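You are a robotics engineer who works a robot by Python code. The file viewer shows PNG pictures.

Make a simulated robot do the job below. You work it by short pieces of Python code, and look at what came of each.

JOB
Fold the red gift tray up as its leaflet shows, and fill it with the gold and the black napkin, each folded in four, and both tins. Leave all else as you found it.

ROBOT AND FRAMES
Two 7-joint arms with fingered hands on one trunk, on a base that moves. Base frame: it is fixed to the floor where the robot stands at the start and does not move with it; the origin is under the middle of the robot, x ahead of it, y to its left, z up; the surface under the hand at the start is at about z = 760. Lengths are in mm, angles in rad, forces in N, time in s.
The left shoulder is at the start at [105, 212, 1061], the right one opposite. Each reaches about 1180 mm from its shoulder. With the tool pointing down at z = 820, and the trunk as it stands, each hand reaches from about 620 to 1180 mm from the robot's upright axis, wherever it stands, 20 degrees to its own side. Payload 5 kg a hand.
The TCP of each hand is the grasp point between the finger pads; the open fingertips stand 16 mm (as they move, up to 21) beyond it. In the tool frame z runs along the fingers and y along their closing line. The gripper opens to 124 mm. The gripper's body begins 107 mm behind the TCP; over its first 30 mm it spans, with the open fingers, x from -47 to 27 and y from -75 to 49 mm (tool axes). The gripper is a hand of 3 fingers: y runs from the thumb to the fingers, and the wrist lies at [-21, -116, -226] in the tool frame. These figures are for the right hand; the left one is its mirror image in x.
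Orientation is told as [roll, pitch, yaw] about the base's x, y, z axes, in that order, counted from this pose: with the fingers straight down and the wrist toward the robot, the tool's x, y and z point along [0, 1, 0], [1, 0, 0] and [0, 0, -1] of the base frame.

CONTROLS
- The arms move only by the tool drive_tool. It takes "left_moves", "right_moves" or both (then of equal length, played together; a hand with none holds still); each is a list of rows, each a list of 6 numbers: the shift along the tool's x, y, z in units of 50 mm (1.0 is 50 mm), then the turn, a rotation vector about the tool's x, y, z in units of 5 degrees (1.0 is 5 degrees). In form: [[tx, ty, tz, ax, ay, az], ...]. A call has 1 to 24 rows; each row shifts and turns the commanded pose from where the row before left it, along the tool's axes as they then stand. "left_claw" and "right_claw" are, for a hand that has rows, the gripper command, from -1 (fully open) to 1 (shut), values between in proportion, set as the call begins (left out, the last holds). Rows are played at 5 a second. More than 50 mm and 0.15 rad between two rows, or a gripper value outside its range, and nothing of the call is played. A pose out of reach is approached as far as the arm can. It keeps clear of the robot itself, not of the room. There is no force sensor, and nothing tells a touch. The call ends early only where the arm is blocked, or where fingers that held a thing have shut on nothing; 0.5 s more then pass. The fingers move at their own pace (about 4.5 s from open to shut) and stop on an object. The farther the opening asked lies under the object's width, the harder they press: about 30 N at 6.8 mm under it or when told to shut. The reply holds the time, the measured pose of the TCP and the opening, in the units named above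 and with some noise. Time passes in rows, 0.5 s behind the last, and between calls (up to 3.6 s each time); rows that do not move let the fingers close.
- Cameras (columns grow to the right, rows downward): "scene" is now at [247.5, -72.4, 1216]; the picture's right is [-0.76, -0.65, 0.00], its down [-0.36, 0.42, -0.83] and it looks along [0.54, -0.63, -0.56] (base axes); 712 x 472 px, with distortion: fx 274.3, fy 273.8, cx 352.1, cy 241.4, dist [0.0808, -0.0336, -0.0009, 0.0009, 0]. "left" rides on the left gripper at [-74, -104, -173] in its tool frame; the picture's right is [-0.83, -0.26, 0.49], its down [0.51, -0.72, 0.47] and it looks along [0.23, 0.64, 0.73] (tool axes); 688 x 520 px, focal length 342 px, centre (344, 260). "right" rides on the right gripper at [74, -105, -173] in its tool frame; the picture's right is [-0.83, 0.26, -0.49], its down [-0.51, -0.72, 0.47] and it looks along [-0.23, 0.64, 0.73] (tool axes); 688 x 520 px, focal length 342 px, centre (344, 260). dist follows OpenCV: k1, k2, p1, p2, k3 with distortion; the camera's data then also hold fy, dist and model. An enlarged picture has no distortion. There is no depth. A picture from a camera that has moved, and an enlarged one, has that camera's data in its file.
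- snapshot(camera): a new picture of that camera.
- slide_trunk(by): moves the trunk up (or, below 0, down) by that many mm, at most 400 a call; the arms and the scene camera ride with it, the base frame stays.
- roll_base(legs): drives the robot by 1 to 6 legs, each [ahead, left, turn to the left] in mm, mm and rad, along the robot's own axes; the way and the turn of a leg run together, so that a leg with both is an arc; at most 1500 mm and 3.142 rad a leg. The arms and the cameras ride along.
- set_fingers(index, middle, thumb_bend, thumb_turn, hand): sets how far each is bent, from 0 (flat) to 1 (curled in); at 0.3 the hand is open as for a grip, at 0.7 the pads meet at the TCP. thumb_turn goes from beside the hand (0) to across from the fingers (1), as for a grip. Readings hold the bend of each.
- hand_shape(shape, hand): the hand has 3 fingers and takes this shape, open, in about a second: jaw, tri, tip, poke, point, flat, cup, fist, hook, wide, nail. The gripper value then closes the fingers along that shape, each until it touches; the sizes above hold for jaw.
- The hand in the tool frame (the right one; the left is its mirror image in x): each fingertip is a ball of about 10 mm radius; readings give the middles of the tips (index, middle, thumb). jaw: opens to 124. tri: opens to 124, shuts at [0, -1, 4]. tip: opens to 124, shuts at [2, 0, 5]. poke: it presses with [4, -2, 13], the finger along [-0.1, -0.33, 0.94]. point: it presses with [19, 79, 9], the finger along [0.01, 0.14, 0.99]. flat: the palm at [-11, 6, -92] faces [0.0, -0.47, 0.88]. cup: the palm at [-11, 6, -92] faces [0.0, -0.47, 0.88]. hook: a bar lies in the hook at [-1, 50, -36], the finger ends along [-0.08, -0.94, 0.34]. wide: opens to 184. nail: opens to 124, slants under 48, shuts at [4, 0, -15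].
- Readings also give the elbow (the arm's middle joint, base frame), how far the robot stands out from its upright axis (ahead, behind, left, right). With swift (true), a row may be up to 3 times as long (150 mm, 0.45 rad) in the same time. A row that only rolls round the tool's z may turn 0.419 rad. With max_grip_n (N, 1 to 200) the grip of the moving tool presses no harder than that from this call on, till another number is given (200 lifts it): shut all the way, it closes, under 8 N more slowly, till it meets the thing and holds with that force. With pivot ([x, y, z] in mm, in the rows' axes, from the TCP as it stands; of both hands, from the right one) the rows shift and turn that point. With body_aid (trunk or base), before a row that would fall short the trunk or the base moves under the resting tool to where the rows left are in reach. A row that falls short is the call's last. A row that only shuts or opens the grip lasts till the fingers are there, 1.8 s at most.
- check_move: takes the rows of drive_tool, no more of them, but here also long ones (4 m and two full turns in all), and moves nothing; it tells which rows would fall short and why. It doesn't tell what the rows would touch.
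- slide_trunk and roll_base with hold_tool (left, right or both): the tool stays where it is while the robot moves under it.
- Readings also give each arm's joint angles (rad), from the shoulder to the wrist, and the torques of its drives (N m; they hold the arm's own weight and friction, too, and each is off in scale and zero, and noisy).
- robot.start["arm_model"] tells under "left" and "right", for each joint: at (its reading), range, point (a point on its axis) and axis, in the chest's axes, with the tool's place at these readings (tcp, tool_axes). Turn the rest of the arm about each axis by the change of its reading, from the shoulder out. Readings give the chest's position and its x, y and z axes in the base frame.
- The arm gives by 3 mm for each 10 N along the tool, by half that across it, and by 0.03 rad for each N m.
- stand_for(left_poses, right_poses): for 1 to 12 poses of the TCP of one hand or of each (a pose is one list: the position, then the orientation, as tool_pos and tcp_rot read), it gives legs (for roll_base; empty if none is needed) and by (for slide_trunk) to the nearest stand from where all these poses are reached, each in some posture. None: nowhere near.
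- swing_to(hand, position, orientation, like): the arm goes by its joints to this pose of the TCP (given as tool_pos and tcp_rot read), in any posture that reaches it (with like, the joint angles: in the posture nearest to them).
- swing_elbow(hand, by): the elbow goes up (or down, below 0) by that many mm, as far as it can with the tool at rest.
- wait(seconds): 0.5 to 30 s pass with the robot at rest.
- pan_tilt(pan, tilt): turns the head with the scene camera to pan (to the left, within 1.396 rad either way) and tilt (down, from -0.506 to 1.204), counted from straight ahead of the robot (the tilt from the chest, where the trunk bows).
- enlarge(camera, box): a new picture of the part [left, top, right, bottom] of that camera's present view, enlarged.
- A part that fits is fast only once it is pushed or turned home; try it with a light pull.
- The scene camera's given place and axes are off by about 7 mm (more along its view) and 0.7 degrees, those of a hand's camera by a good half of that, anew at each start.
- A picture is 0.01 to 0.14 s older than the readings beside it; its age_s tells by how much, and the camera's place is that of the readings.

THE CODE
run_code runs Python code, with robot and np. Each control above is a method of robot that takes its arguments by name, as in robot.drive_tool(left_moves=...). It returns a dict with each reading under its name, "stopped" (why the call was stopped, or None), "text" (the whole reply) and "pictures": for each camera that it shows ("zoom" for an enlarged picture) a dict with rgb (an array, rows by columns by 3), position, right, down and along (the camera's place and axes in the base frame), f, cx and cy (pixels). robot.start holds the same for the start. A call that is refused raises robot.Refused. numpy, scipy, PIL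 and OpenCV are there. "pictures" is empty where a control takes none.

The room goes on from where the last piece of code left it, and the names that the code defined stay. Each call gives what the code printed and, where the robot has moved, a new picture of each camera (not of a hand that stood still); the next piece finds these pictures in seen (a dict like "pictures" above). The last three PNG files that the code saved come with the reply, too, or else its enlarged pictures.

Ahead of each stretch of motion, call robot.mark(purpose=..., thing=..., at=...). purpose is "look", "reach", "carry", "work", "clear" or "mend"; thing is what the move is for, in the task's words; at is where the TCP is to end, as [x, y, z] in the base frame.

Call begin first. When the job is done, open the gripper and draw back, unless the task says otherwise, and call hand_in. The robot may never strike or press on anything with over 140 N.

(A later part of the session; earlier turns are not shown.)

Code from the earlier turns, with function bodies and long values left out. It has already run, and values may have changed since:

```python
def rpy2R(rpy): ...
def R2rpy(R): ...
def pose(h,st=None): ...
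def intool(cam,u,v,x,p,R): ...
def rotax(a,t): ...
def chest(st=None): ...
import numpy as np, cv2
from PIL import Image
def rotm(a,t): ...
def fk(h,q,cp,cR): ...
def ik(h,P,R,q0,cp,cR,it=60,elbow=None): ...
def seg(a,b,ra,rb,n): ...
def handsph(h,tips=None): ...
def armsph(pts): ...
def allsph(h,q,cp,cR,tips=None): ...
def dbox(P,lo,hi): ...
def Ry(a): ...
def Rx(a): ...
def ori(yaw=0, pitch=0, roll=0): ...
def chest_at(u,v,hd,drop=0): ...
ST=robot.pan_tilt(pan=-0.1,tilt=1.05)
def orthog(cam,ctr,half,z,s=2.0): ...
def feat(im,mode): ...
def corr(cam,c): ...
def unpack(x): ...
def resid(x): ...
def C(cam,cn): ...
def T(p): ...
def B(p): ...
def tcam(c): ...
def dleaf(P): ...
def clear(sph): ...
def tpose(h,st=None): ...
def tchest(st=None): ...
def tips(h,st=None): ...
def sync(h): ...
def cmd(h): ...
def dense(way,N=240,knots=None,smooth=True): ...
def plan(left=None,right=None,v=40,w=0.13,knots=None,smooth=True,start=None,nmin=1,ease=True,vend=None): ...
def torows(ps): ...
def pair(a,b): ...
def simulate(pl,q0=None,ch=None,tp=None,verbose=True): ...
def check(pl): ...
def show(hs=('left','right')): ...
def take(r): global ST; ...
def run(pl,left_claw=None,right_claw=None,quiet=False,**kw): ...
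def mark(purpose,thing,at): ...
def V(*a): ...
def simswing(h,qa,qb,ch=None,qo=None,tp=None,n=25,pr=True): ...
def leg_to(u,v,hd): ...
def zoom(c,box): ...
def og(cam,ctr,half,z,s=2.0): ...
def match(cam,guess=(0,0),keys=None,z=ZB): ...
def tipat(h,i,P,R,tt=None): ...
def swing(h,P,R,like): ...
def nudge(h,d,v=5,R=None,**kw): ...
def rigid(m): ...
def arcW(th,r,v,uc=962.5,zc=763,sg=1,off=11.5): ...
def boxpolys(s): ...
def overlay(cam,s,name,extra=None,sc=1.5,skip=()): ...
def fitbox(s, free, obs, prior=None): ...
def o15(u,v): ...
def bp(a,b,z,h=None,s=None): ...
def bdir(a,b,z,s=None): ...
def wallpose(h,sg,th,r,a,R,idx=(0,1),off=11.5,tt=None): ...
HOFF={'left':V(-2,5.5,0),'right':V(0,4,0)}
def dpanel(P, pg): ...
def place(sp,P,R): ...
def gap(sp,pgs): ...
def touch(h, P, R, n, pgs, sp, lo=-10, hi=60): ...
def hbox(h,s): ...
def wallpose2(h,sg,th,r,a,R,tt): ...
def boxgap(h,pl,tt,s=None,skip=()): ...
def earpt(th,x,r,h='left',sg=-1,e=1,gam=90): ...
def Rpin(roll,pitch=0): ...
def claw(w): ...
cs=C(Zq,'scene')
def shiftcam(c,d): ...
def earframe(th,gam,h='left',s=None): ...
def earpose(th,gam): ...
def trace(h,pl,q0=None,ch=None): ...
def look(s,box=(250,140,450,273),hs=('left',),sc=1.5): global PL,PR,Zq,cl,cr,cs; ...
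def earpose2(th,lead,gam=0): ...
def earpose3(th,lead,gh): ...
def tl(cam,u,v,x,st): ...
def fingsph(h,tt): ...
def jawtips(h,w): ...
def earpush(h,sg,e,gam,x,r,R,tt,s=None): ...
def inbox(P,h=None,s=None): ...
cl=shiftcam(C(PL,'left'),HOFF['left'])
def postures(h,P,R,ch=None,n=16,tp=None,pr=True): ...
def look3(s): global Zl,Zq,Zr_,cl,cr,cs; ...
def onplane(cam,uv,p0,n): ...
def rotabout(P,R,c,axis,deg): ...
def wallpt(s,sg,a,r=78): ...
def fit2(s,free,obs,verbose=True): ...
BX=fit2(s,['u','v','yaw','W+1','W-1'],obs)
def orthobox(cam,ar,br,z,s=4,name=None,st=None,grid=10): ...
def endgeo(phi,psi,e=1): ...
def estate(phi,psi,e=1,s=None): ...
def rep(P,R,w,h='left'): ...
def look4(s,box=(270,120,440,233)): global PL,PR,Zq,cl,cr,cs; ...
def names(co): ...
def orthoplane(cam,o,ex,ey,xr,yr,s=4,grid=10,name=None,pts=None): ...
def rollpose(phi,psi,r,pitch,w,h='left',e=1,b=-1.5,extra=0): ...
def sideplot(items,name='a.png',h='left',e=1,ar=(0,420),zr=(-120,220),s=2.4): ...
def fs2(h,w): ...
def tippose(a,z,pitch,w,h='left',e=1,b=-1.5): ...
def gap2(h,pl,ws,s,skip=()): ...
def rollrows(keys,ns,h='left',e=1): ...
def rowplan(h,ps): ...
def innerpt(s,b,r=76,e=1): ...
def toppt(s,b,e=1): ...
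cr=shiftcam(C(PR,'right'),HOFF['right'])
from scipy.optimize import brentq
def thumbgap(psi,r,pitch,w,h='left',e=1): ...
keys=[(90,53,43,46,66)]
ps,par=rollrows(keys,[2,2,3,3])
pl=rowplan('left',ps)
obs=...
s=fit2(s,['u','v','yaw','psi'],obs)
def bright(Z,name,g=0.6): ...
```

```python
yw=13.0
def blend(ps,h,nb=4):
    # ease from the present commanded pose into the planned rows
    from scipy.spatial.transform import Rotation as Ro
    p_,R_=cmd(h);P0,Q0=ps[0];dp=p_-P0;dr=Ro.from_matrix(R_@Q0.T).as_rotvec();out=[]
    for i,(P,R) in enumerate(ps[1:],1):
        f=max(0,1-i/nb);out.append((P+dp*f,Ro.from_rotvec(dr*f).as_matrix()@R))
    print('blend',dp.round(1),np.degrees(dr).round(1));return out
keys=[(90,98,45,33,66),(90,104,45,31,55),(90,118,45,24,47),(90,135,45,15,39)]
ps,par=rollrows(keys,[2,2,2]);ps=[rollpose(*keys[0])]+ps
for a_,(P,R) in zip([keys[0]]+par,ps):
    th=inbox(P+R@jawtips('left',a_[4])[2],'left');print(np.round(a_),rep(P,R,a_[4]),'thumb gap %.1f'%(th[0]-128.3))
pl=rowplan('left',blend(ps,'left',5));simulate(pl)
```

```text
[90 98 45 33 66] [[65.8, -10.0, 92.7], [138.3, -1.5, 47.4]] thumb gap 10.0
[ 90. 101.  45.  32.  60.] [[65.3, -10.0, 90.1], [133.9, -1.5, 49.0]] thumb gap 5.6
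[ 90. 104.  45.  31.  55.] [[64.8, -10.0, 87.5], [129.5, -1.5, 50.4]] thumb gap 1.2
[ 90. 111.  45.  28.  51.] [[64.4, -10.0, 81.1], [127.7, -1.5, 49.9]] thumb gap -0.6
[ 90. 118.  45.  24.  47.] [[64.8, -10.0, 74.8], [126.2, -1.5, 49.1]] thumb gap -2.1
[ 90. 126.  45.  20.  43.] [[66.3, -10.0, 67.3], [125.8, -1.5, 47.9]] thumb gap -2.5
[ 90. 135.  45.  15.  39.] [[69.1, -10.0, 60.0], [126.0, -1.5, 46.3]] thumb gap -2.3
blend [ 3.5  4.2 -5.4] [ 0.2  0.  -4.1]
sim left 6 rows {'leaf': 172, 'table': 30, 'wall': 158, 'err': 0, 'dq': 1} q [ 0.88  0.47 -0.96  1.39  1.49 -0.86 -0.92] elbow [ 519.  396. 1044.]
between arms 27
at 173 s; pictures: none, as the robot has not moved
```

```python
HOFF['left']=V(-2.5,4.5,-6.0)
def endgeo(phi,psi,e=1):
    d=lambda t:np.array([np.cos(np.radians(t)),np.sin(np.radians(t))])
    h=np.array([117,-1.2]);t=h+80*d(phi);s=t+6*d(phi+sang(psi));return h,t,s,d(phi+psi)
def sang(psi): return min(90,psi*0.5+max(0,psi-50)*0.6)
def estate(phi,psi,e=1,s=None): return dict(s or BX,**{f'O{e:+d}':phi,f'S{e:+d}':sang(psi),f'I{e:+d}':psi-sang(psi)})
keys=[(90,98,45,33,66),(90,105,45,30,55),(90,119,45,23,48),(90,135,45,15,41)]
ps,par=rollrows(keys,[2,2,2]);ps=[rollpose(*keys[0])]+ps
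for a_,(P,R) in zip([keys[0]]+par,ps):
    th=inbox(P+R@jawtips('left',a_[4])[2],'left');print(np.round(a_),rep(P,R,a_[4]),'thumb gap %.1f'%(th[0]-128.3))
pl=rowplan('left',blend(ps,'left',5))
mark('work','inner wall of the red gift tray',ps[-1][0])
run(pl,left_claw=claw(41),max_grip_n=22)
look4(estate(90,135),box=(300,140,450,240))
```

```text
[90 98 45 33 66] [[64.2, -10.0, 92.0], [136.7, -1.5, 46.7]] thumb gap 8.4
[ 90. 102.  45.  32.  60.] [[63.5, -10.0, 88.7], [132.5, -1.5, 48.2]] thumb gap 4.2
[ 90. 105.  45.  30.  55.] [[63.1, -10.0, 85.1], [128.3, -1.5, 49.2]] thumb gap 0.0
[ 90. 112.  45.  26.  52.] [[62.8, -10.0, 78.5], [127.0, -1.5, 48.2]] thumb gap -1.3
[ 90. 119.  45.  23.  48.] [[63.3, -10.0, 72.4], [126.0, -1.5, 47.4]] thumb gap -2.3
[ 90. 127.  45.  19.  44.] [[64.9, -10.0, 65.4], [125.9, -1.5, 46.0]] thumb gap -2.4
[ 90. 135.  45.  15.  41.] [[67.6, -10.0, 58.8], [126.4, -1.5, 44.5]] thumb gap -1.9
blend [ 3.2  5.8 -2.7] [ 0.2  0.  -4.1]
left tcp [892.3 -36.9 812.2] off cmd [ 0.1 -0.7  0.2] [-0.  -0.3  0.2] w 44.0 jaw bend [0.56, 0.55, 0.56, 1.0]
   tips [[890.7, -68.8, 814.8], [914.8, -64.3, 815.5], [885.7, -8.6, 801.4]] tool [[-8.9, 30.3, 5.4], [15.6, 31.5, 5.1], [-0.1, -30.9, 2.9]]
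   q [0.88, 0.48, -0.97, 1.39, 1.5, -0.85, -0.92] tq [37.8, 0.4, 16.0, 14.6, 0.5, 0.7, 0.1] elbow [ 520.  397. 1045.] {'leaf': 170, 'table': 31, 'wall': 165}
t 174.3 between arms 27 stopped None
left [[66.0, -10.4, 58.8], [65.0, 14.1, 59.5], [125.8, -1.7, 45.4]]
right [[36.5, 96.0, 78.2], [3.7, 94.1, 69.6], [24.6, -86.6, 71.1]]
at 174 s; pictures: scene, right, left, a.png, b.png, c.png
```

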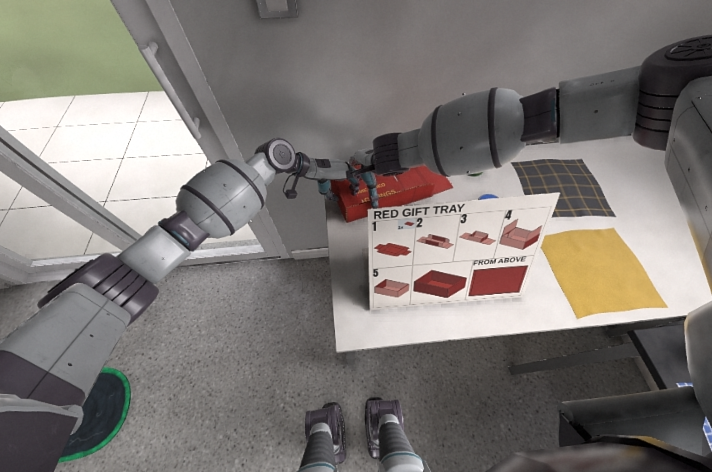

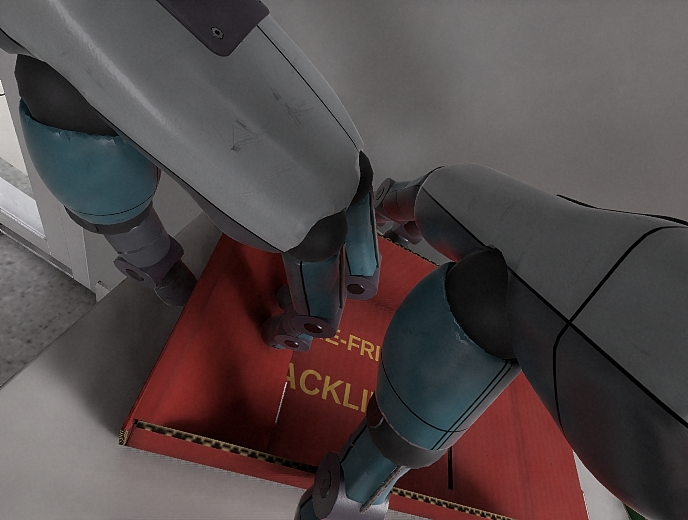

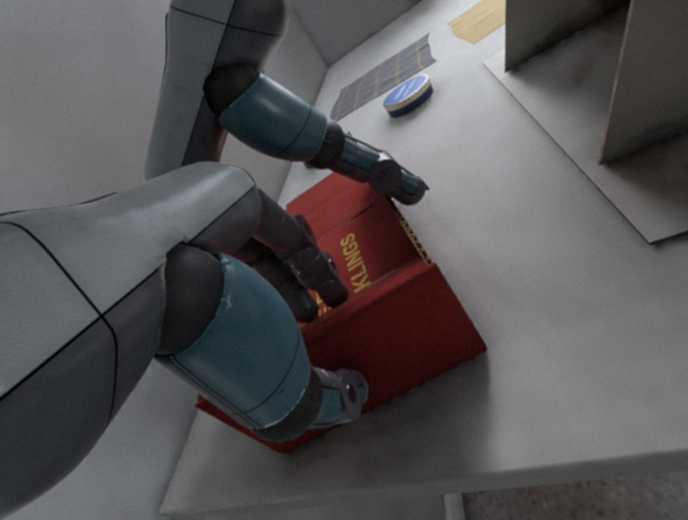

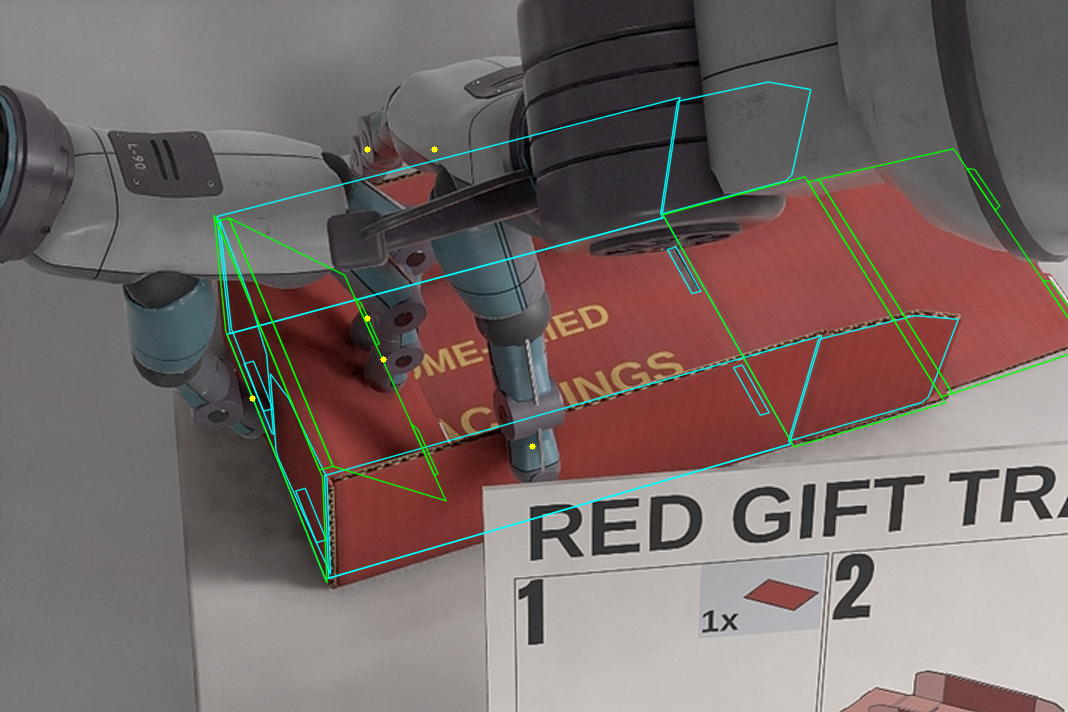

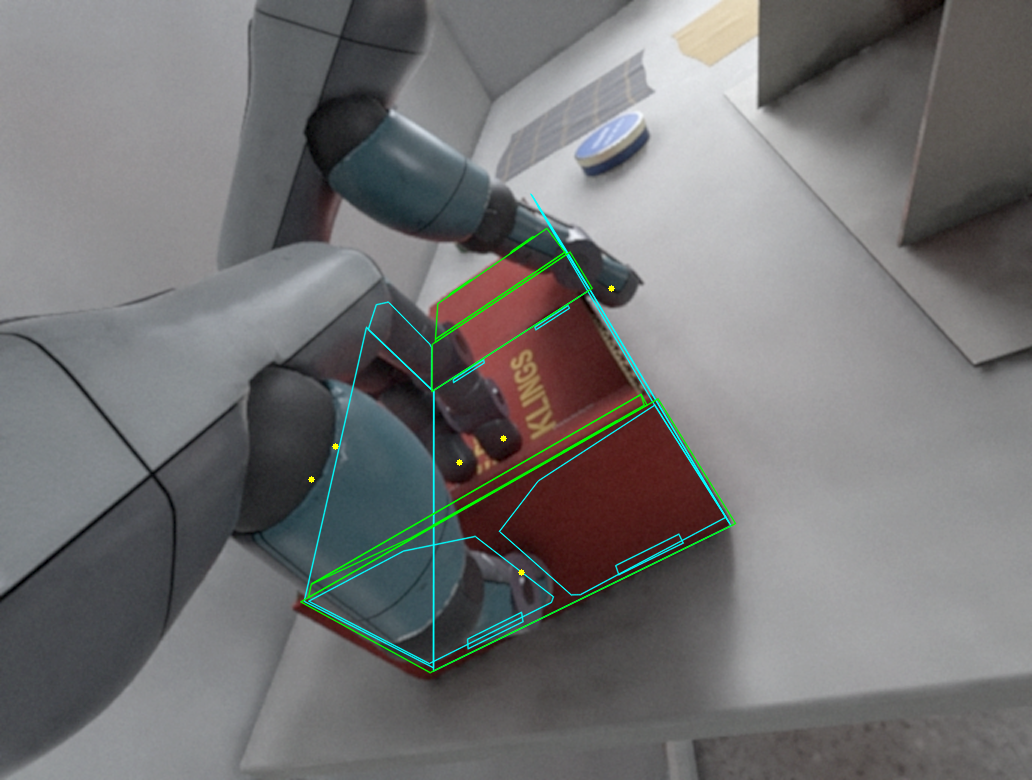

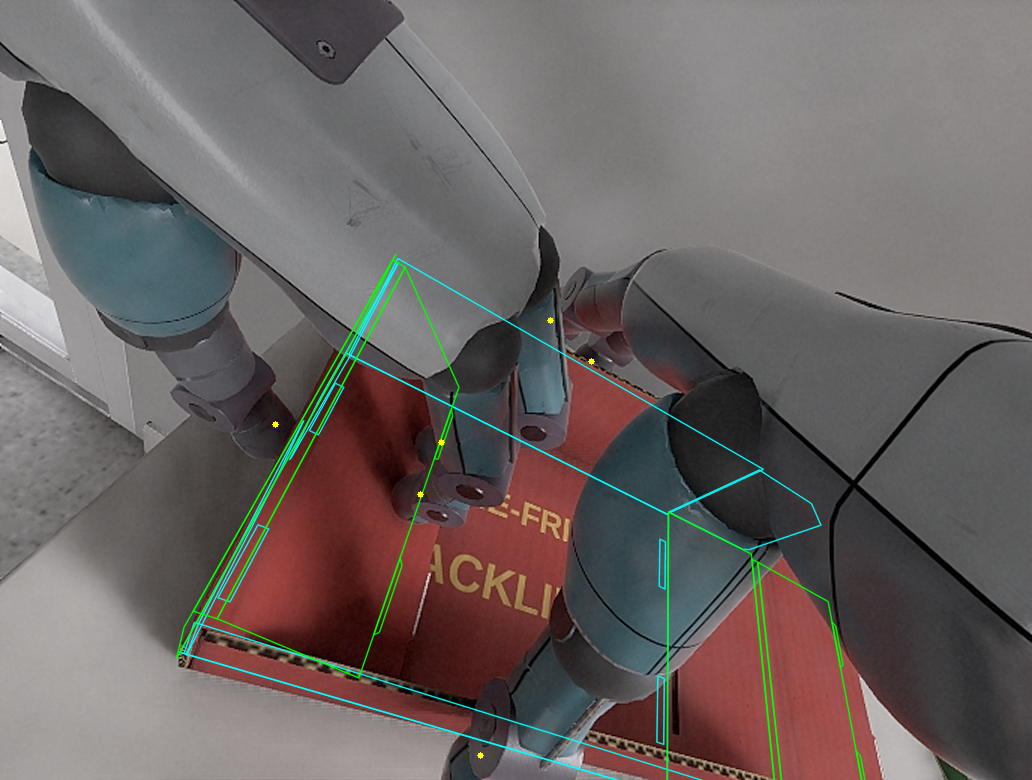

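```python
def hbox(h,s):
    s=dict(s);s['u']+=HOFF[h][0];s['v']+=HOFF[h][1];s['z']=762+HOFF[h][2];return boxpolys(s)
BX['v']-=1.5
keys=[(90,126,48,15,42),(90,146,48,9,31),(90,163,49,4,20),(90,180,52,0,8.5)]
ps,par=rollrows(keys,[2,2,3]);ps=[rollpose(*keys[0])]+ps
for a_,(P,R) in zip([keys[0]]+par,ps):
    th=inbox(P+R@jawtips('left',a_[4])[2],'left');print(np.round(a_),rep(P,R,a_[4]),'thumb gap %.1f'%(th[0]-128.3))
pl=rowplan('left',blend(ps,'left',4));simulate(pl)
mark('work','inner wall of the red gift tray',ps[-1][0])
r_=run(pl,left_claw=1,max_grip_n=22)
print(ST.get('text'))
look4(estate(90,180),box=(300,140,450,240))
```

```text
[ 90 126  48  15  42] [[64.9, -10.0, 60.8], [124.7, -1.5, 46.4]] thumb gap -3.6
[ 90. 136.  48.  12.  36.] [[68.7, -10.0, 53.1], [123.8, -1.5, 42.9]] thumb gap -4.5
[ 90. 146.  48.   9.  31.] [[74.0, -10.0, 46.0], [124.2, -1.5, 39.5]] thumb gap -4.1
[ 90. 154.  48.   6.  26.] [[79.1, -10.0, 40.4], [124.0, -1.5, 36.8]] thumb gap -4.3
[ 90. 163.  49.   4.  20.] [[85.2, -10.0, 35.5], [124.7, -1.5, 34.2]] thumb gap -3.6
[ 90. 169.  50.   3.  16.] [[89.4, -10.0, 32.2], [125.1, -1.5, 32.0]] thumb gap -3.2
[ 90. 174.  51.   1.  12.] [[94.3, -10.0, 29.2], [126.1, -1.5, 30.0]] thumb gap -2.2
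[ 90. 180.  52.   0.   8.] [[99.3, -10.0, 26.8], [127.2, -1.5, 28.3]] thumb gap -1.1
blend [-0.5  3.6 -1.9] [0. 0. 0.]
sim left 7 rows {'leaf': 151, 'table': 11, 'wall': 155, 'err': 0, 'dq': 1} q [ 0.98  0.45 -1.1   1.36  1.3  -0.97 -0.7 ] elbow [ 552.  383. 1069.]
between arms 25
left tcp [889.  -26.6 792.3] off cmd [ 0.2 -3.7  4.5] [-0.3 -0.3 -0.1] w 28.6 jaw bend [0.62, 0.62, 0.62, 1.0]
   tips [[886.9, -51.3, 788.4], [909.9, -45.6, 788.9], [885.2, -9.7, 790.2]] tool [[-7.6, 23.5, 4.0], [16.1, 23.1, 3.6], [0.1, -17.4, 2.0]]
   q [0.99, 0.45, -1.12, 1.36, 1.31, -0.96, -0.7] tq [34.7, 5.0, 14.0, 9.2, -1.0, -0.7, -0.2] elbow [ 555.  383. 1073.] {'leaf': 149, 'table': 18, 'wall': 155}
t 176.2 between arms 27 stopped None
clock: 176.2
left_tool_pos: [831.4, -322.2, 792.3]
left_tcp_rot: [0.004, -0.007, -1.688]
left_width: 28.6
left_shape: jaw
left_bend: [0.62, 0.62, 0.62, 1.0]
left_fingertips: [[-7.6, 23.5, 4.0], [16.1, 23.1, 3.6], [0.1, -17.4, 2.0]]
left_joint angles: [0.99, 0.449, -1.117, 1.365, 1.307, -0.958, -0.702]
left_joint torques: [34.73, 4.95, 14.02, 9.23, -0.97, -0.71, -0.15]
left_elbow: [654.1, 176.0, 1073.0]
right_tool_pos: [824.4, -404.3, 833.5]
right_tcp_rot: [0.0, -0.009, -0.19]
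right_width: 166.6
right_shape: fingers
right_bend: [0.16, 0.17, 0.1, 1.0]
right_fingertips: [[13.6, 95.2, -7.3], [-15.4, 99.1, -1.9], [-7.4, -85.9, -5.0]]
right_joint angles: [1.6, 0.63, -2.051, 1.703, 0.564, -0.815, 1.501]
right_joint torques: [35.63, 4.47, 15.82, -2.88, -0.56, -0.25, 0.63]
right_elbow: [423.9, -653.0, 1291.0]
left joints allow a turn about the tool's z of: [2.443, -1.222]
trunk travel left (down, up): [-549.0, 14.0]
robot x, y, heading: [194.0, -72.8, -0.342]
stands out: [820.0, 260.0, 480.0, 570.0]
chest position: [187.4, -71.4, 1370.6]
chest axes: [[0.9266, -0.3332, -0.1746], [0.3384, 0.941, 0.0004], [0.1642, -0.0594, 0.9846]]
head pan, tilt: [-0.099, 1.052]
left [[85.4, -9.8, 32.4], [85.7, 13.9, 32.9], [126.3, -2.0, 34.2]]
right [[34.0, 93.8, 76.7], [4.8, 95.6, 71.3], [26.7, -88.3, 72.7]]
at 177 s; pictures: scene, right, left, a.png, b.png, c.png
```

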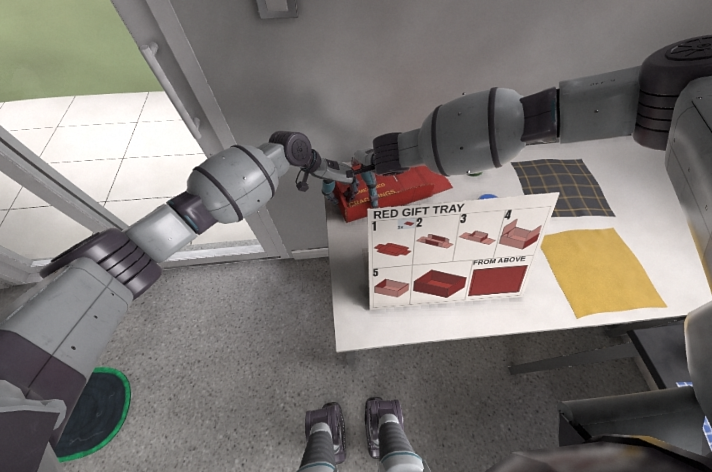

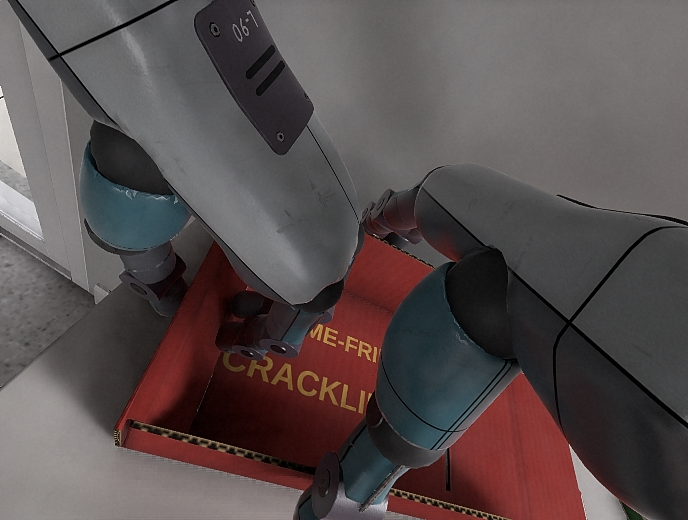

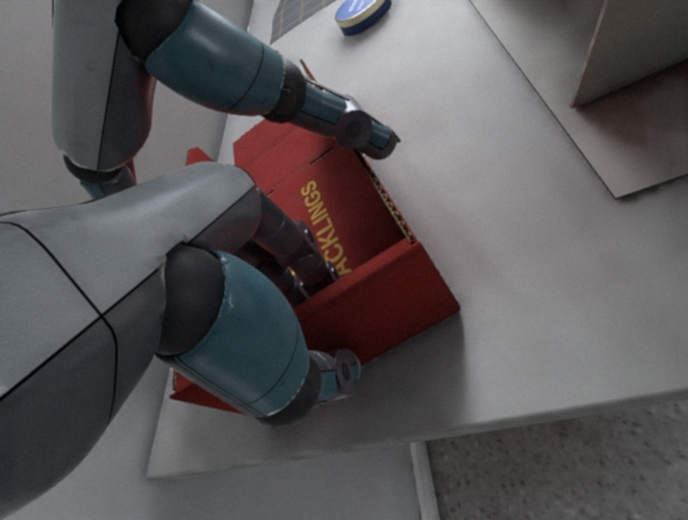

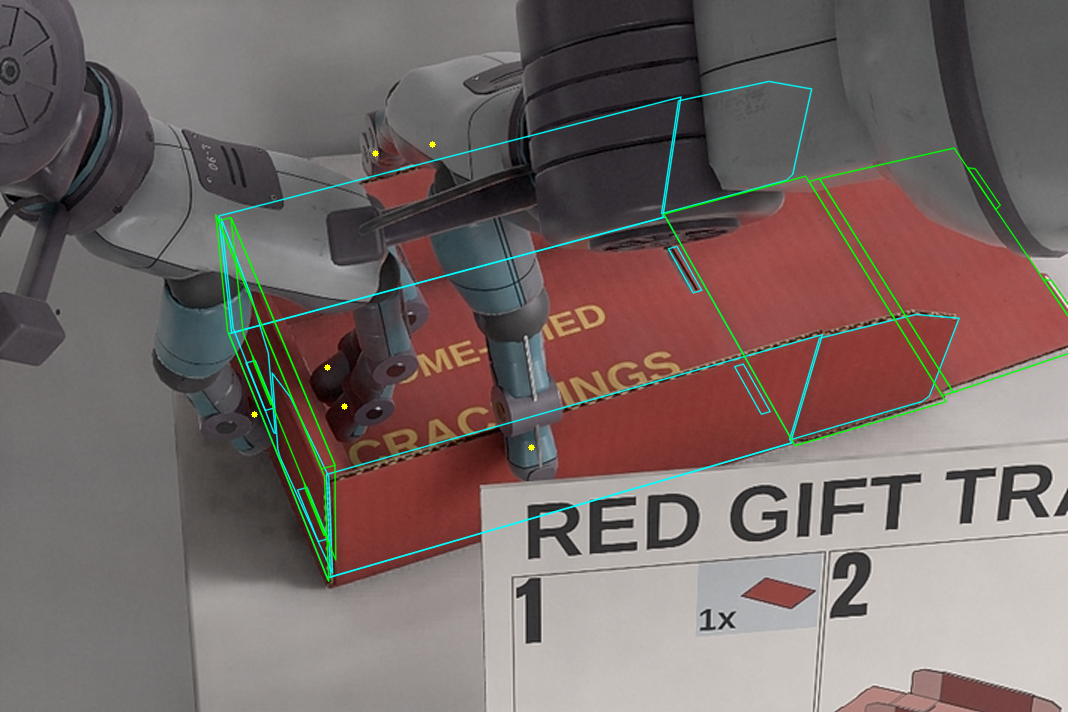

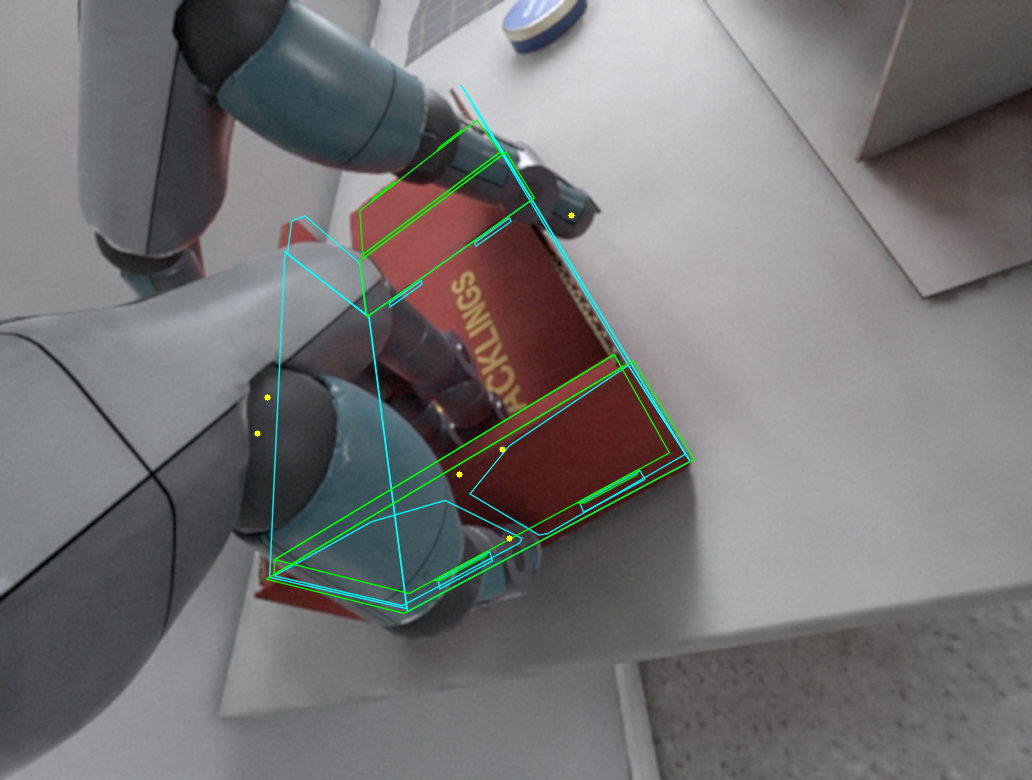

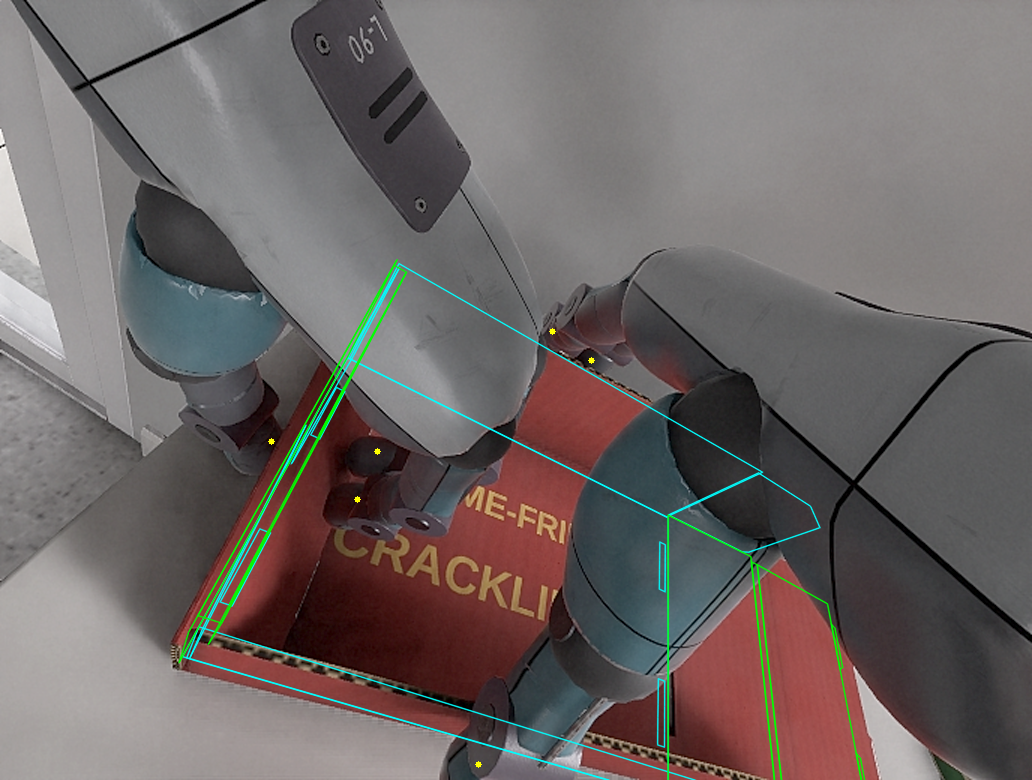

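```python
Zr=zoom('right',[100,300,300,460]);bright(Zr,'a.png',0.5);c3=shiftcam(C(Zr,'right'),HOFF['right'])
i1=orthobox(c3,(40,140),(-90,40),1.5,6,name='b.png')
bright(zoom('left',[330,200,480,340]),'c.png',0.6)
```

```text
at 177 s; pictures: a.png, b.png, c.png
```

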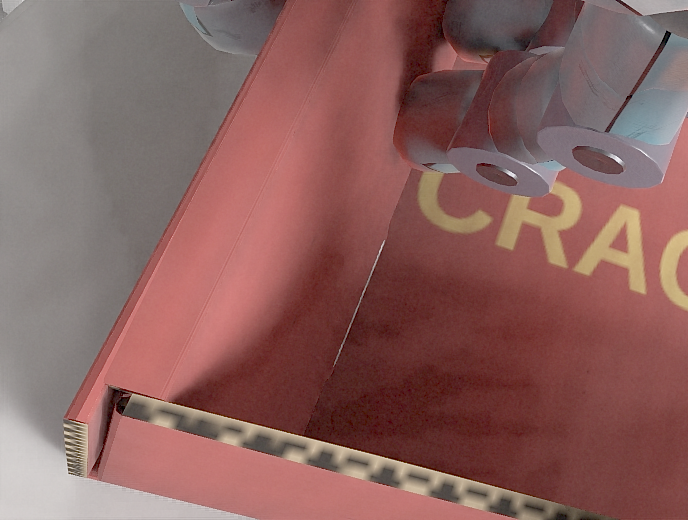

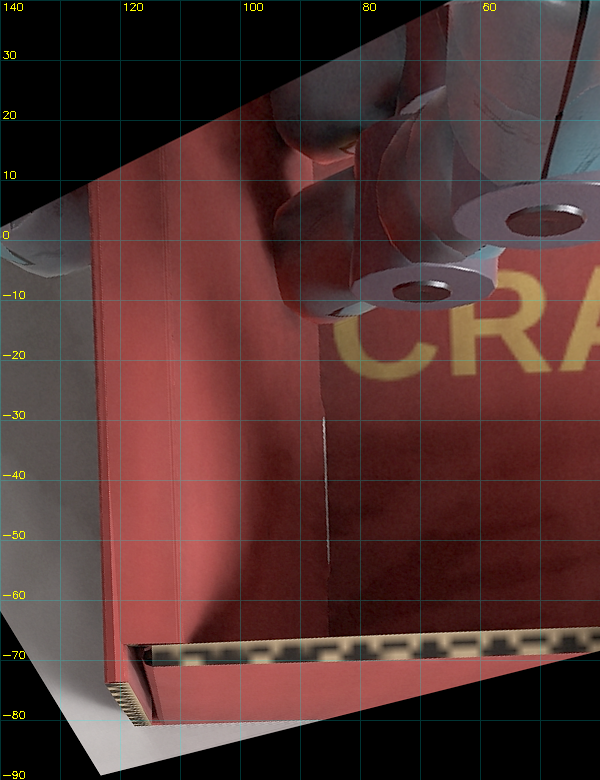

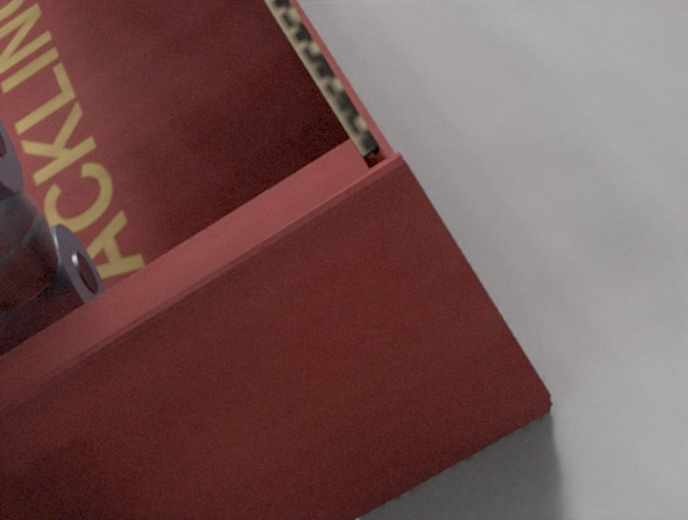

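```python
p,R=cmd('left')
P=p+V(0,0,6.5)+bdir(-1,0,0);R=ori(yw-90,6)
pl=plan(left=[(P,R)],v=2,ease=False);pl['left']+=[pl['left'][-1]]*3;print(len(pl['left']))
mark('work','inner wall of the red gift tray',P)
run(pl,left_claw=1,max_grip_n=25)
print([inbox(t,'left').round(1) for t in tips('left')])
Zr=zoom('right',[100,300,300,460]);bright(Zr,'a.png',0.5)
bright(zoom('left',[330,200,480,340]),'c.png',0.6)
```

```text
8
left tcp [889.3 -24.5 793.1] off cmd [ 0.3 -0.6 -1.2] [ 0.1 -0.1  0.1] w 15.8 jaw bend [0.7, 0.69, 0.66, 1.0]
   tips [[883.8, -39.1, 791.8], [907.0, -34.4, 792.3], [886.8, -14.4, 790.6]] tool [[-8.7, 12.8, 2.6], [15.0, 13.5, 2.2], [-0.2, -10.6, 1.4]]
   q [0.94, 0.47, -1.07, 1.38, 1.38, -0.9, -0.78] tq [42.8, -2.1, 19.1, 15.9, 0.9, 1.3, 0.3] elbow [ 539.  395. 1062.] {'leaf': 162, 'table': 20, 'wall': 160}
t 178.5 between arms 35 stopped None
[array([ 97.9, -10.1,  35.8]), array([97.3, 13.6, 36.3]), array([121.3,  -1.6,  34.6])]
at 179 s; pictures: scene, right, left, a.png, c.png
```

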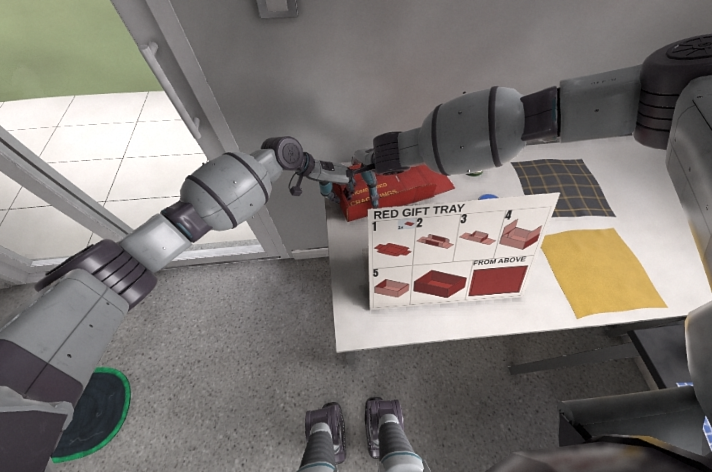

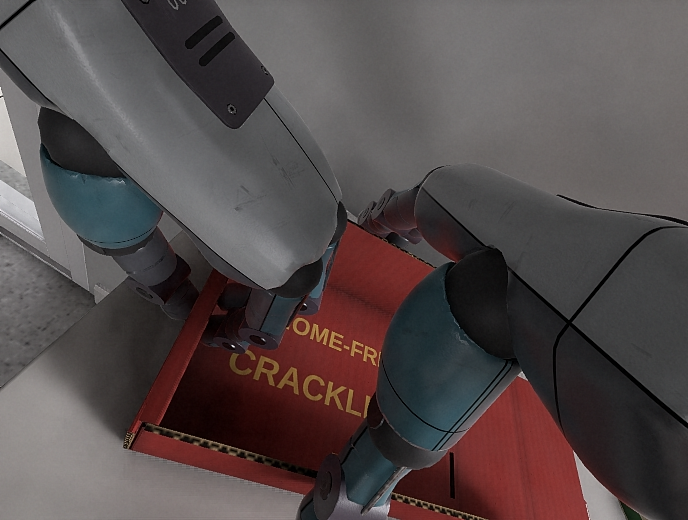

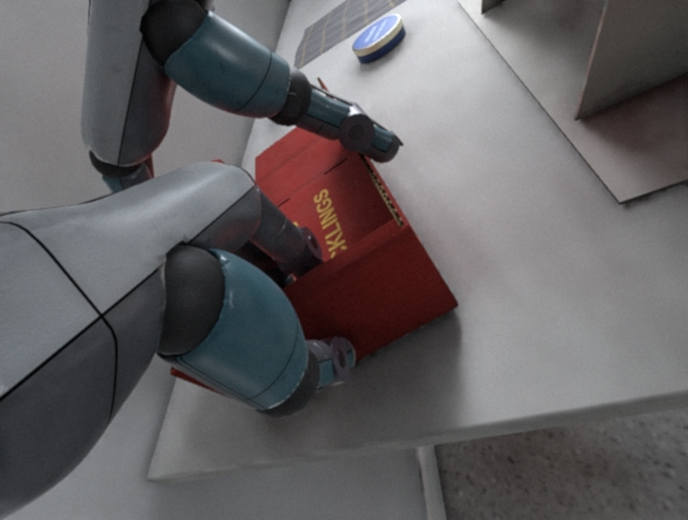

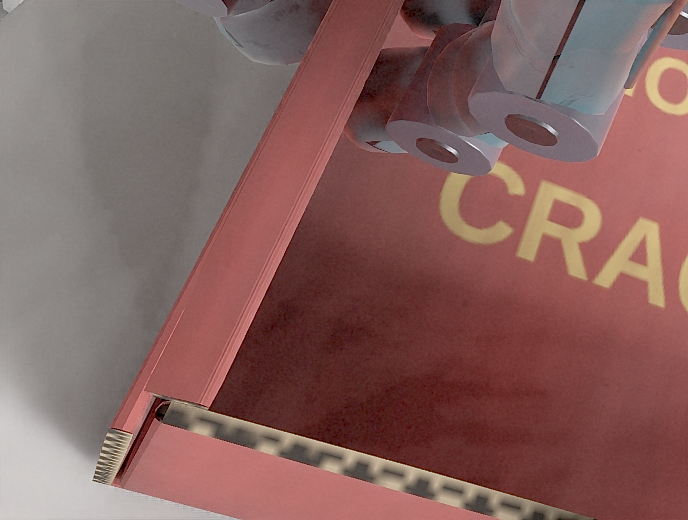

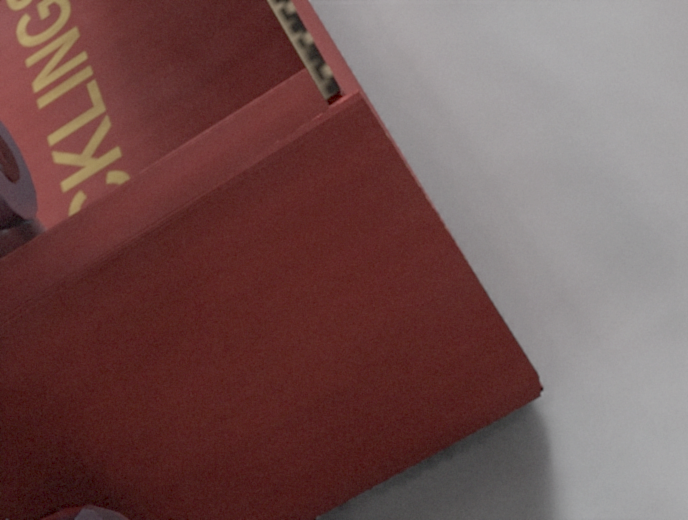

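```python
print([k for k in ST.keys()]);print(ST['text'][:300])
p,R=cmd('left')
P=p+V(0,0,-7.5)+bdir(0.5,0,0);R=ori(yw-90,0)
pl=plan(left=[(P,R)],v=2,ease=False);print(len(pl['left']))
mark('work','tabs of the red gift tray',P)
run(pl,left_claw=1,max_grip_n=25)
print([k for k in ST.keys() if 'left' not in k and 'right' not in k]);print(ST['text'][:300])
print([inbox(t,'left').round(1) for t in tips('left')])
Zr=zoom('right',[100,300,300,460]);bright(Zr,'a.png',0.5)
bright(zoom('left',[330,200,480,340]),'c.png',0.6)
```

```text
['stopped', 'text', 'clock', 'left_tool_pos', 'left_tcp_rot', 'left_width', 'left_shape', 'left_bend', 'left_fingertips', 'left_joint angles', 'left_joint torques', 'left_elbow', 'right_tool_pos', 'right_tcp_rot', 'right_width', 'right_shape', 'right_bend', 'right_fingertips', 'right_joint angles', 'right_joint torques', 'right_elbow', "left joints allow a turn about the tool's z of", 'trunk travel left (down, up)', 'robot x, y, heading', 'stands out', 'chest position', 'chest axes', 'head pan, tilt', 'pictures']
clock: 178.5
left_tool_pos: [832.4, -320.3, 793.1]
left_tcp_rot: [0.002, -0.103, -1.685]
left_width: 15.8
left_shape: jaw
left_bend: [0.7, 0.69, 0.66, 1.0]
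left_fingertips: [[-8.7, 12.8, 2.6], [15.0, 13.5, 2.2], [-0.2, -10.6, 1.4]]
left_joint angles: [0.944, 0.471, -1.066, 1.377, 1.379, -0.902, -0.7
5
left tcp [890.6 -26.5 792.2] off cmd [ 1.6 -3.   5.4] [-0.5 -0.1 -0. ] w 10.0 jaw bend [0.69, 0.7, 0.68, 1.0]
   tips [[884.3, -40.4, 788.3], [907.5, -36.0, 789.7], [888.5, -15.9, 789.6]] tool [[-9.2, 12.1, 4.0], [14.4, 13.0, 2.6], [0.4, -10.8, 2.5]]
   q [0.99, 0.45, -1.11, 1.36, 1.31, -0.96, -0.7] tq [32.9, 2.6, 12.4, 9.8, -0.6, -0.7, 0.0] elbow [ 554.  382. 1072.] {'leaf': 151, 'table': 18, 'wall': 153}
t 179.8 between arms 26 stopped None
['stopped', 'text', 'clock', 'robot x, y, heading', 'stands out', 'chest position', 'chest axes', 'head pan, tilt', 'pictures']
clock: 179.8
left_tool_pos: [832.9, -322.6, 792.2]
left_tcp_rot: [0.0, -0.009, -1.686]
left_width: 10.0
left_shape: jaw
left_bend: [0.69, 0.7, 0.68, 1.0]
left_fingertips: [[-9.2, 12.1, 4.0], [14.4, 13.0, 2.6], [0.4, -10.8, 2.5]]
left_joint angles: [0.988, 0.447, -1.11, 1.36, 1.309, -0.96, -0.705]
le
[array([96.5, -9.8, 32.3]), array([95.6, 13.8, 33.7]), array([119.4,  -0.2,  33.6])]
at 180 s; pictures: scene, left, a.png, c.png
```

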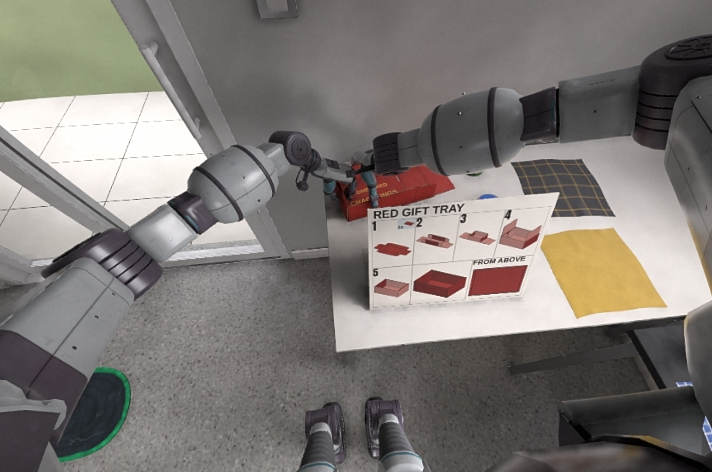

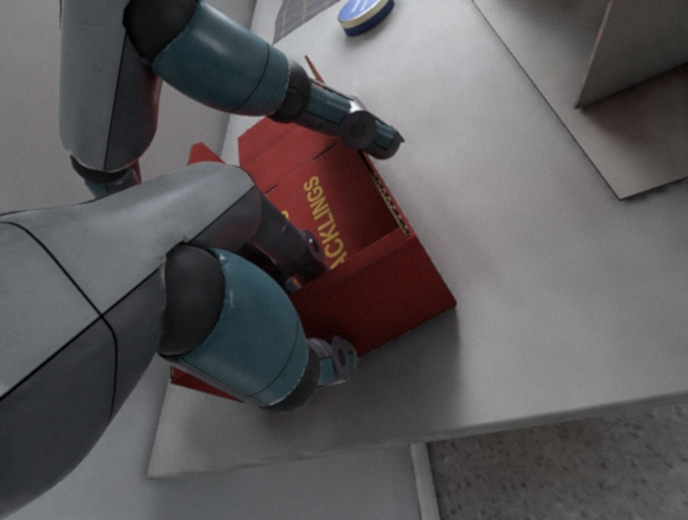

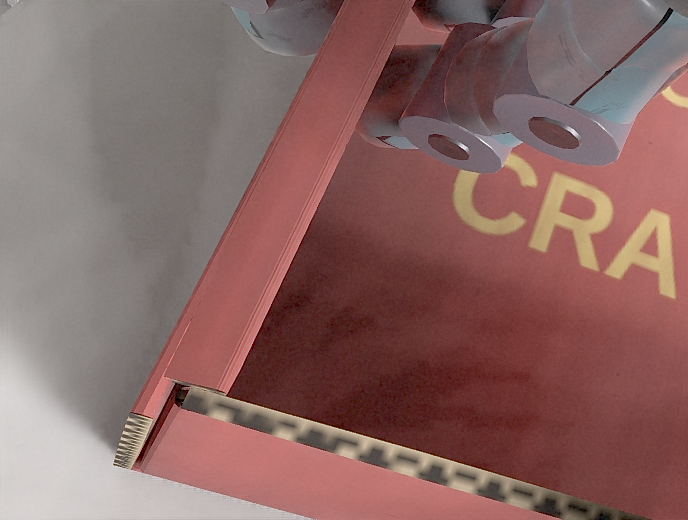

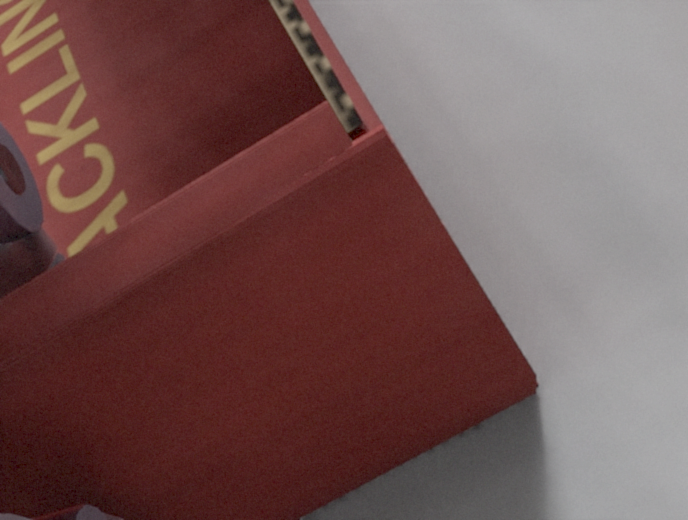

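```python
p,R=cmd('left')
P=p+V(0,0,7)+bdir(-7,0,0)
pl=plan(left=[(P,R)],v=3,ease=False);print(len(pl['left']))
mark('clear','inner wall of the red gift tray',P)
run(pl,left_claw=claw(36))
print([inbox(t,'left').round(1) for t in tips('left')])
Zr=zoom('right',[100,300,300,460]);bright(Zr,'a.png',0.5)
bright(zoom('left',[330,200,480,340]),'c.png',0.6)
bright(zoom('scene',[320,165,385,225]),'b.png',0.6)
```

```text
5
left tcp [890.4 -31.8 793.9] off cmd [-0.1 -1.5  0.1] [-0.1  0.1 -0.2] w 37.2 jaw bend [0.59, 0.59, 0.57, 1.0]
   tips [[888.2, -60.3, 789.4], [911.7, -54.7, 789.7], [883.9, -2.1, 790.9]] tool [[-8.5, 27.3, 4.6], [15.7, 27.1, 4.2], [0.2, -30.4, 2.9]]
   q [0.99, 0.44, -1.11, 1.36, 1.3, -0.97, -0.7] tq [41.6, -0.7, 18.6, 13.7, 0.6, 1.0, 0.1] elbow [ 557.  379. 1072.] {'leaf': 147, 'table': 18, 'wall': 153}
t 181.1 between arms 24 stopped None
[array([ 76.3, -10.5,  33.4]), array([76.4, 13.7, 33.7]), array([134. ,  -1.6,  34.9])]
at 181 s; pictures: scene, right, left, a.png, c.png, b.png
```

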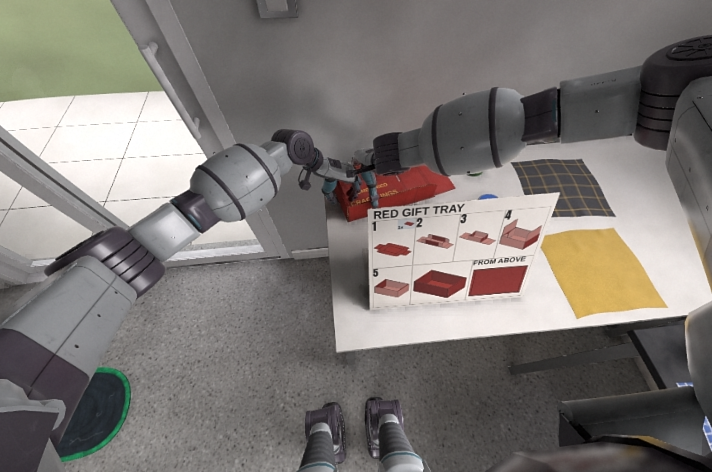

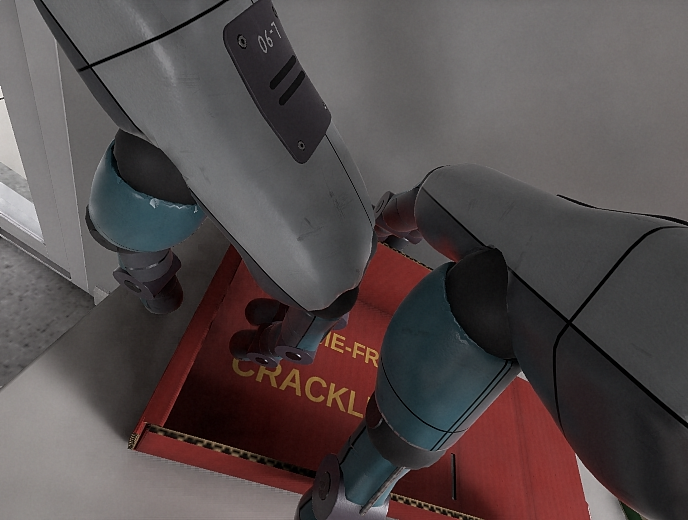

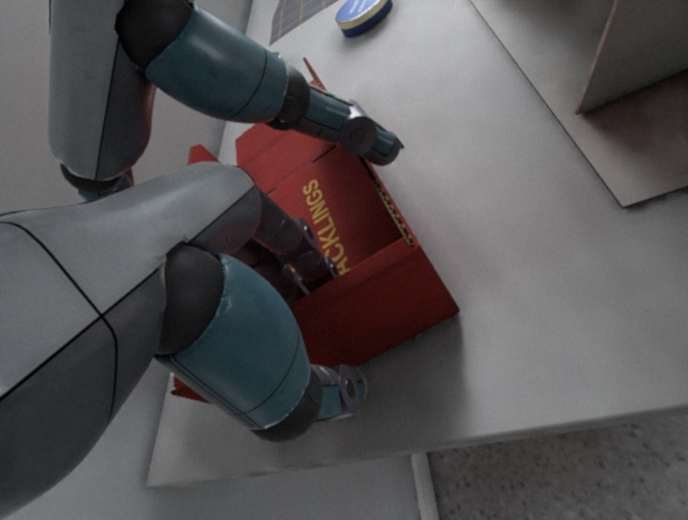

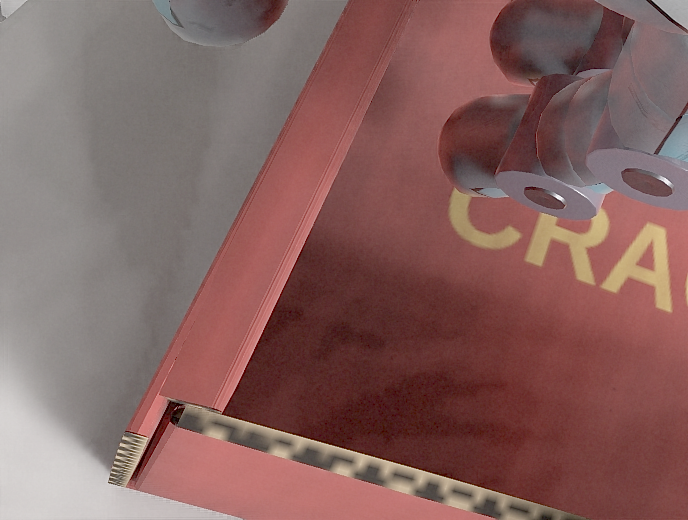

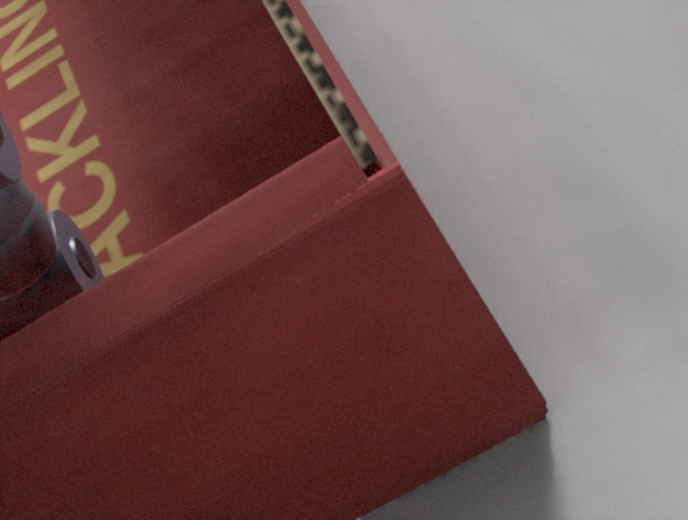

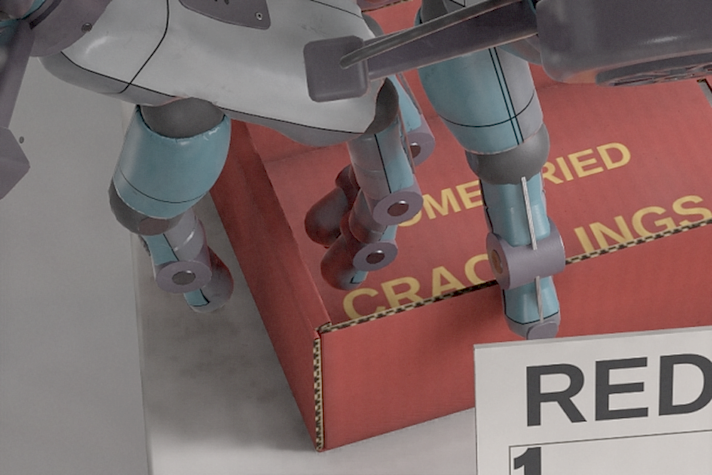

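```python
BX.update({'O+1':90,'S+1':90,'I+1':90,'E+1+1':90,'E-1+1':90,'W+1':89,'W-1':90});BX['v']-=3.5
look4(BX,box=(300,140,450,240))
for h in ('left','right'):
    print(h,[ (j['range']) for j in robot.start['arm_model'][h]['joints']] if isinstance(robot.start['arm_model'][h],dict) and 'joints' in robot.start['arm_model'][h] else robot.start['arm_model'][h].keys())
print(inbox(tpose('right')[0],'right'),cmd('right'))
```

```text
left [[79.7, -9.8, 33.4], [79.8, 14.4, 33.7], [137.4, -0.8, 34.9]]
right [[35.3, 92.3, 76.1], [8.4, 97.1, 72.6], [28.6, -86.1, 73.0]]
left dict_keys(['at', 'range', 'point', 'axis', 'slides', 'tcp', 'tool_axes'])
right dict_keys(['at', 'range', 'point', 'axis', 'slides', 'tcp', 'tool_axes'])
[31.17392571 -0.56355098 69.3       ] (array([ 909.64595188, -106.46569942,  832.8440084 ]), array([[-1.52985836e-01,  9.88204299e-01,  6.89907956e-03],
       [ 9.88228381e-01,  1.52982108e-01,  1.06803395e-03],
       [-2.03830008e-17,  6.98126030e-03, -9.99975631e-01]]))
at 181 s; pictures: a.png, b.png, c.png
```

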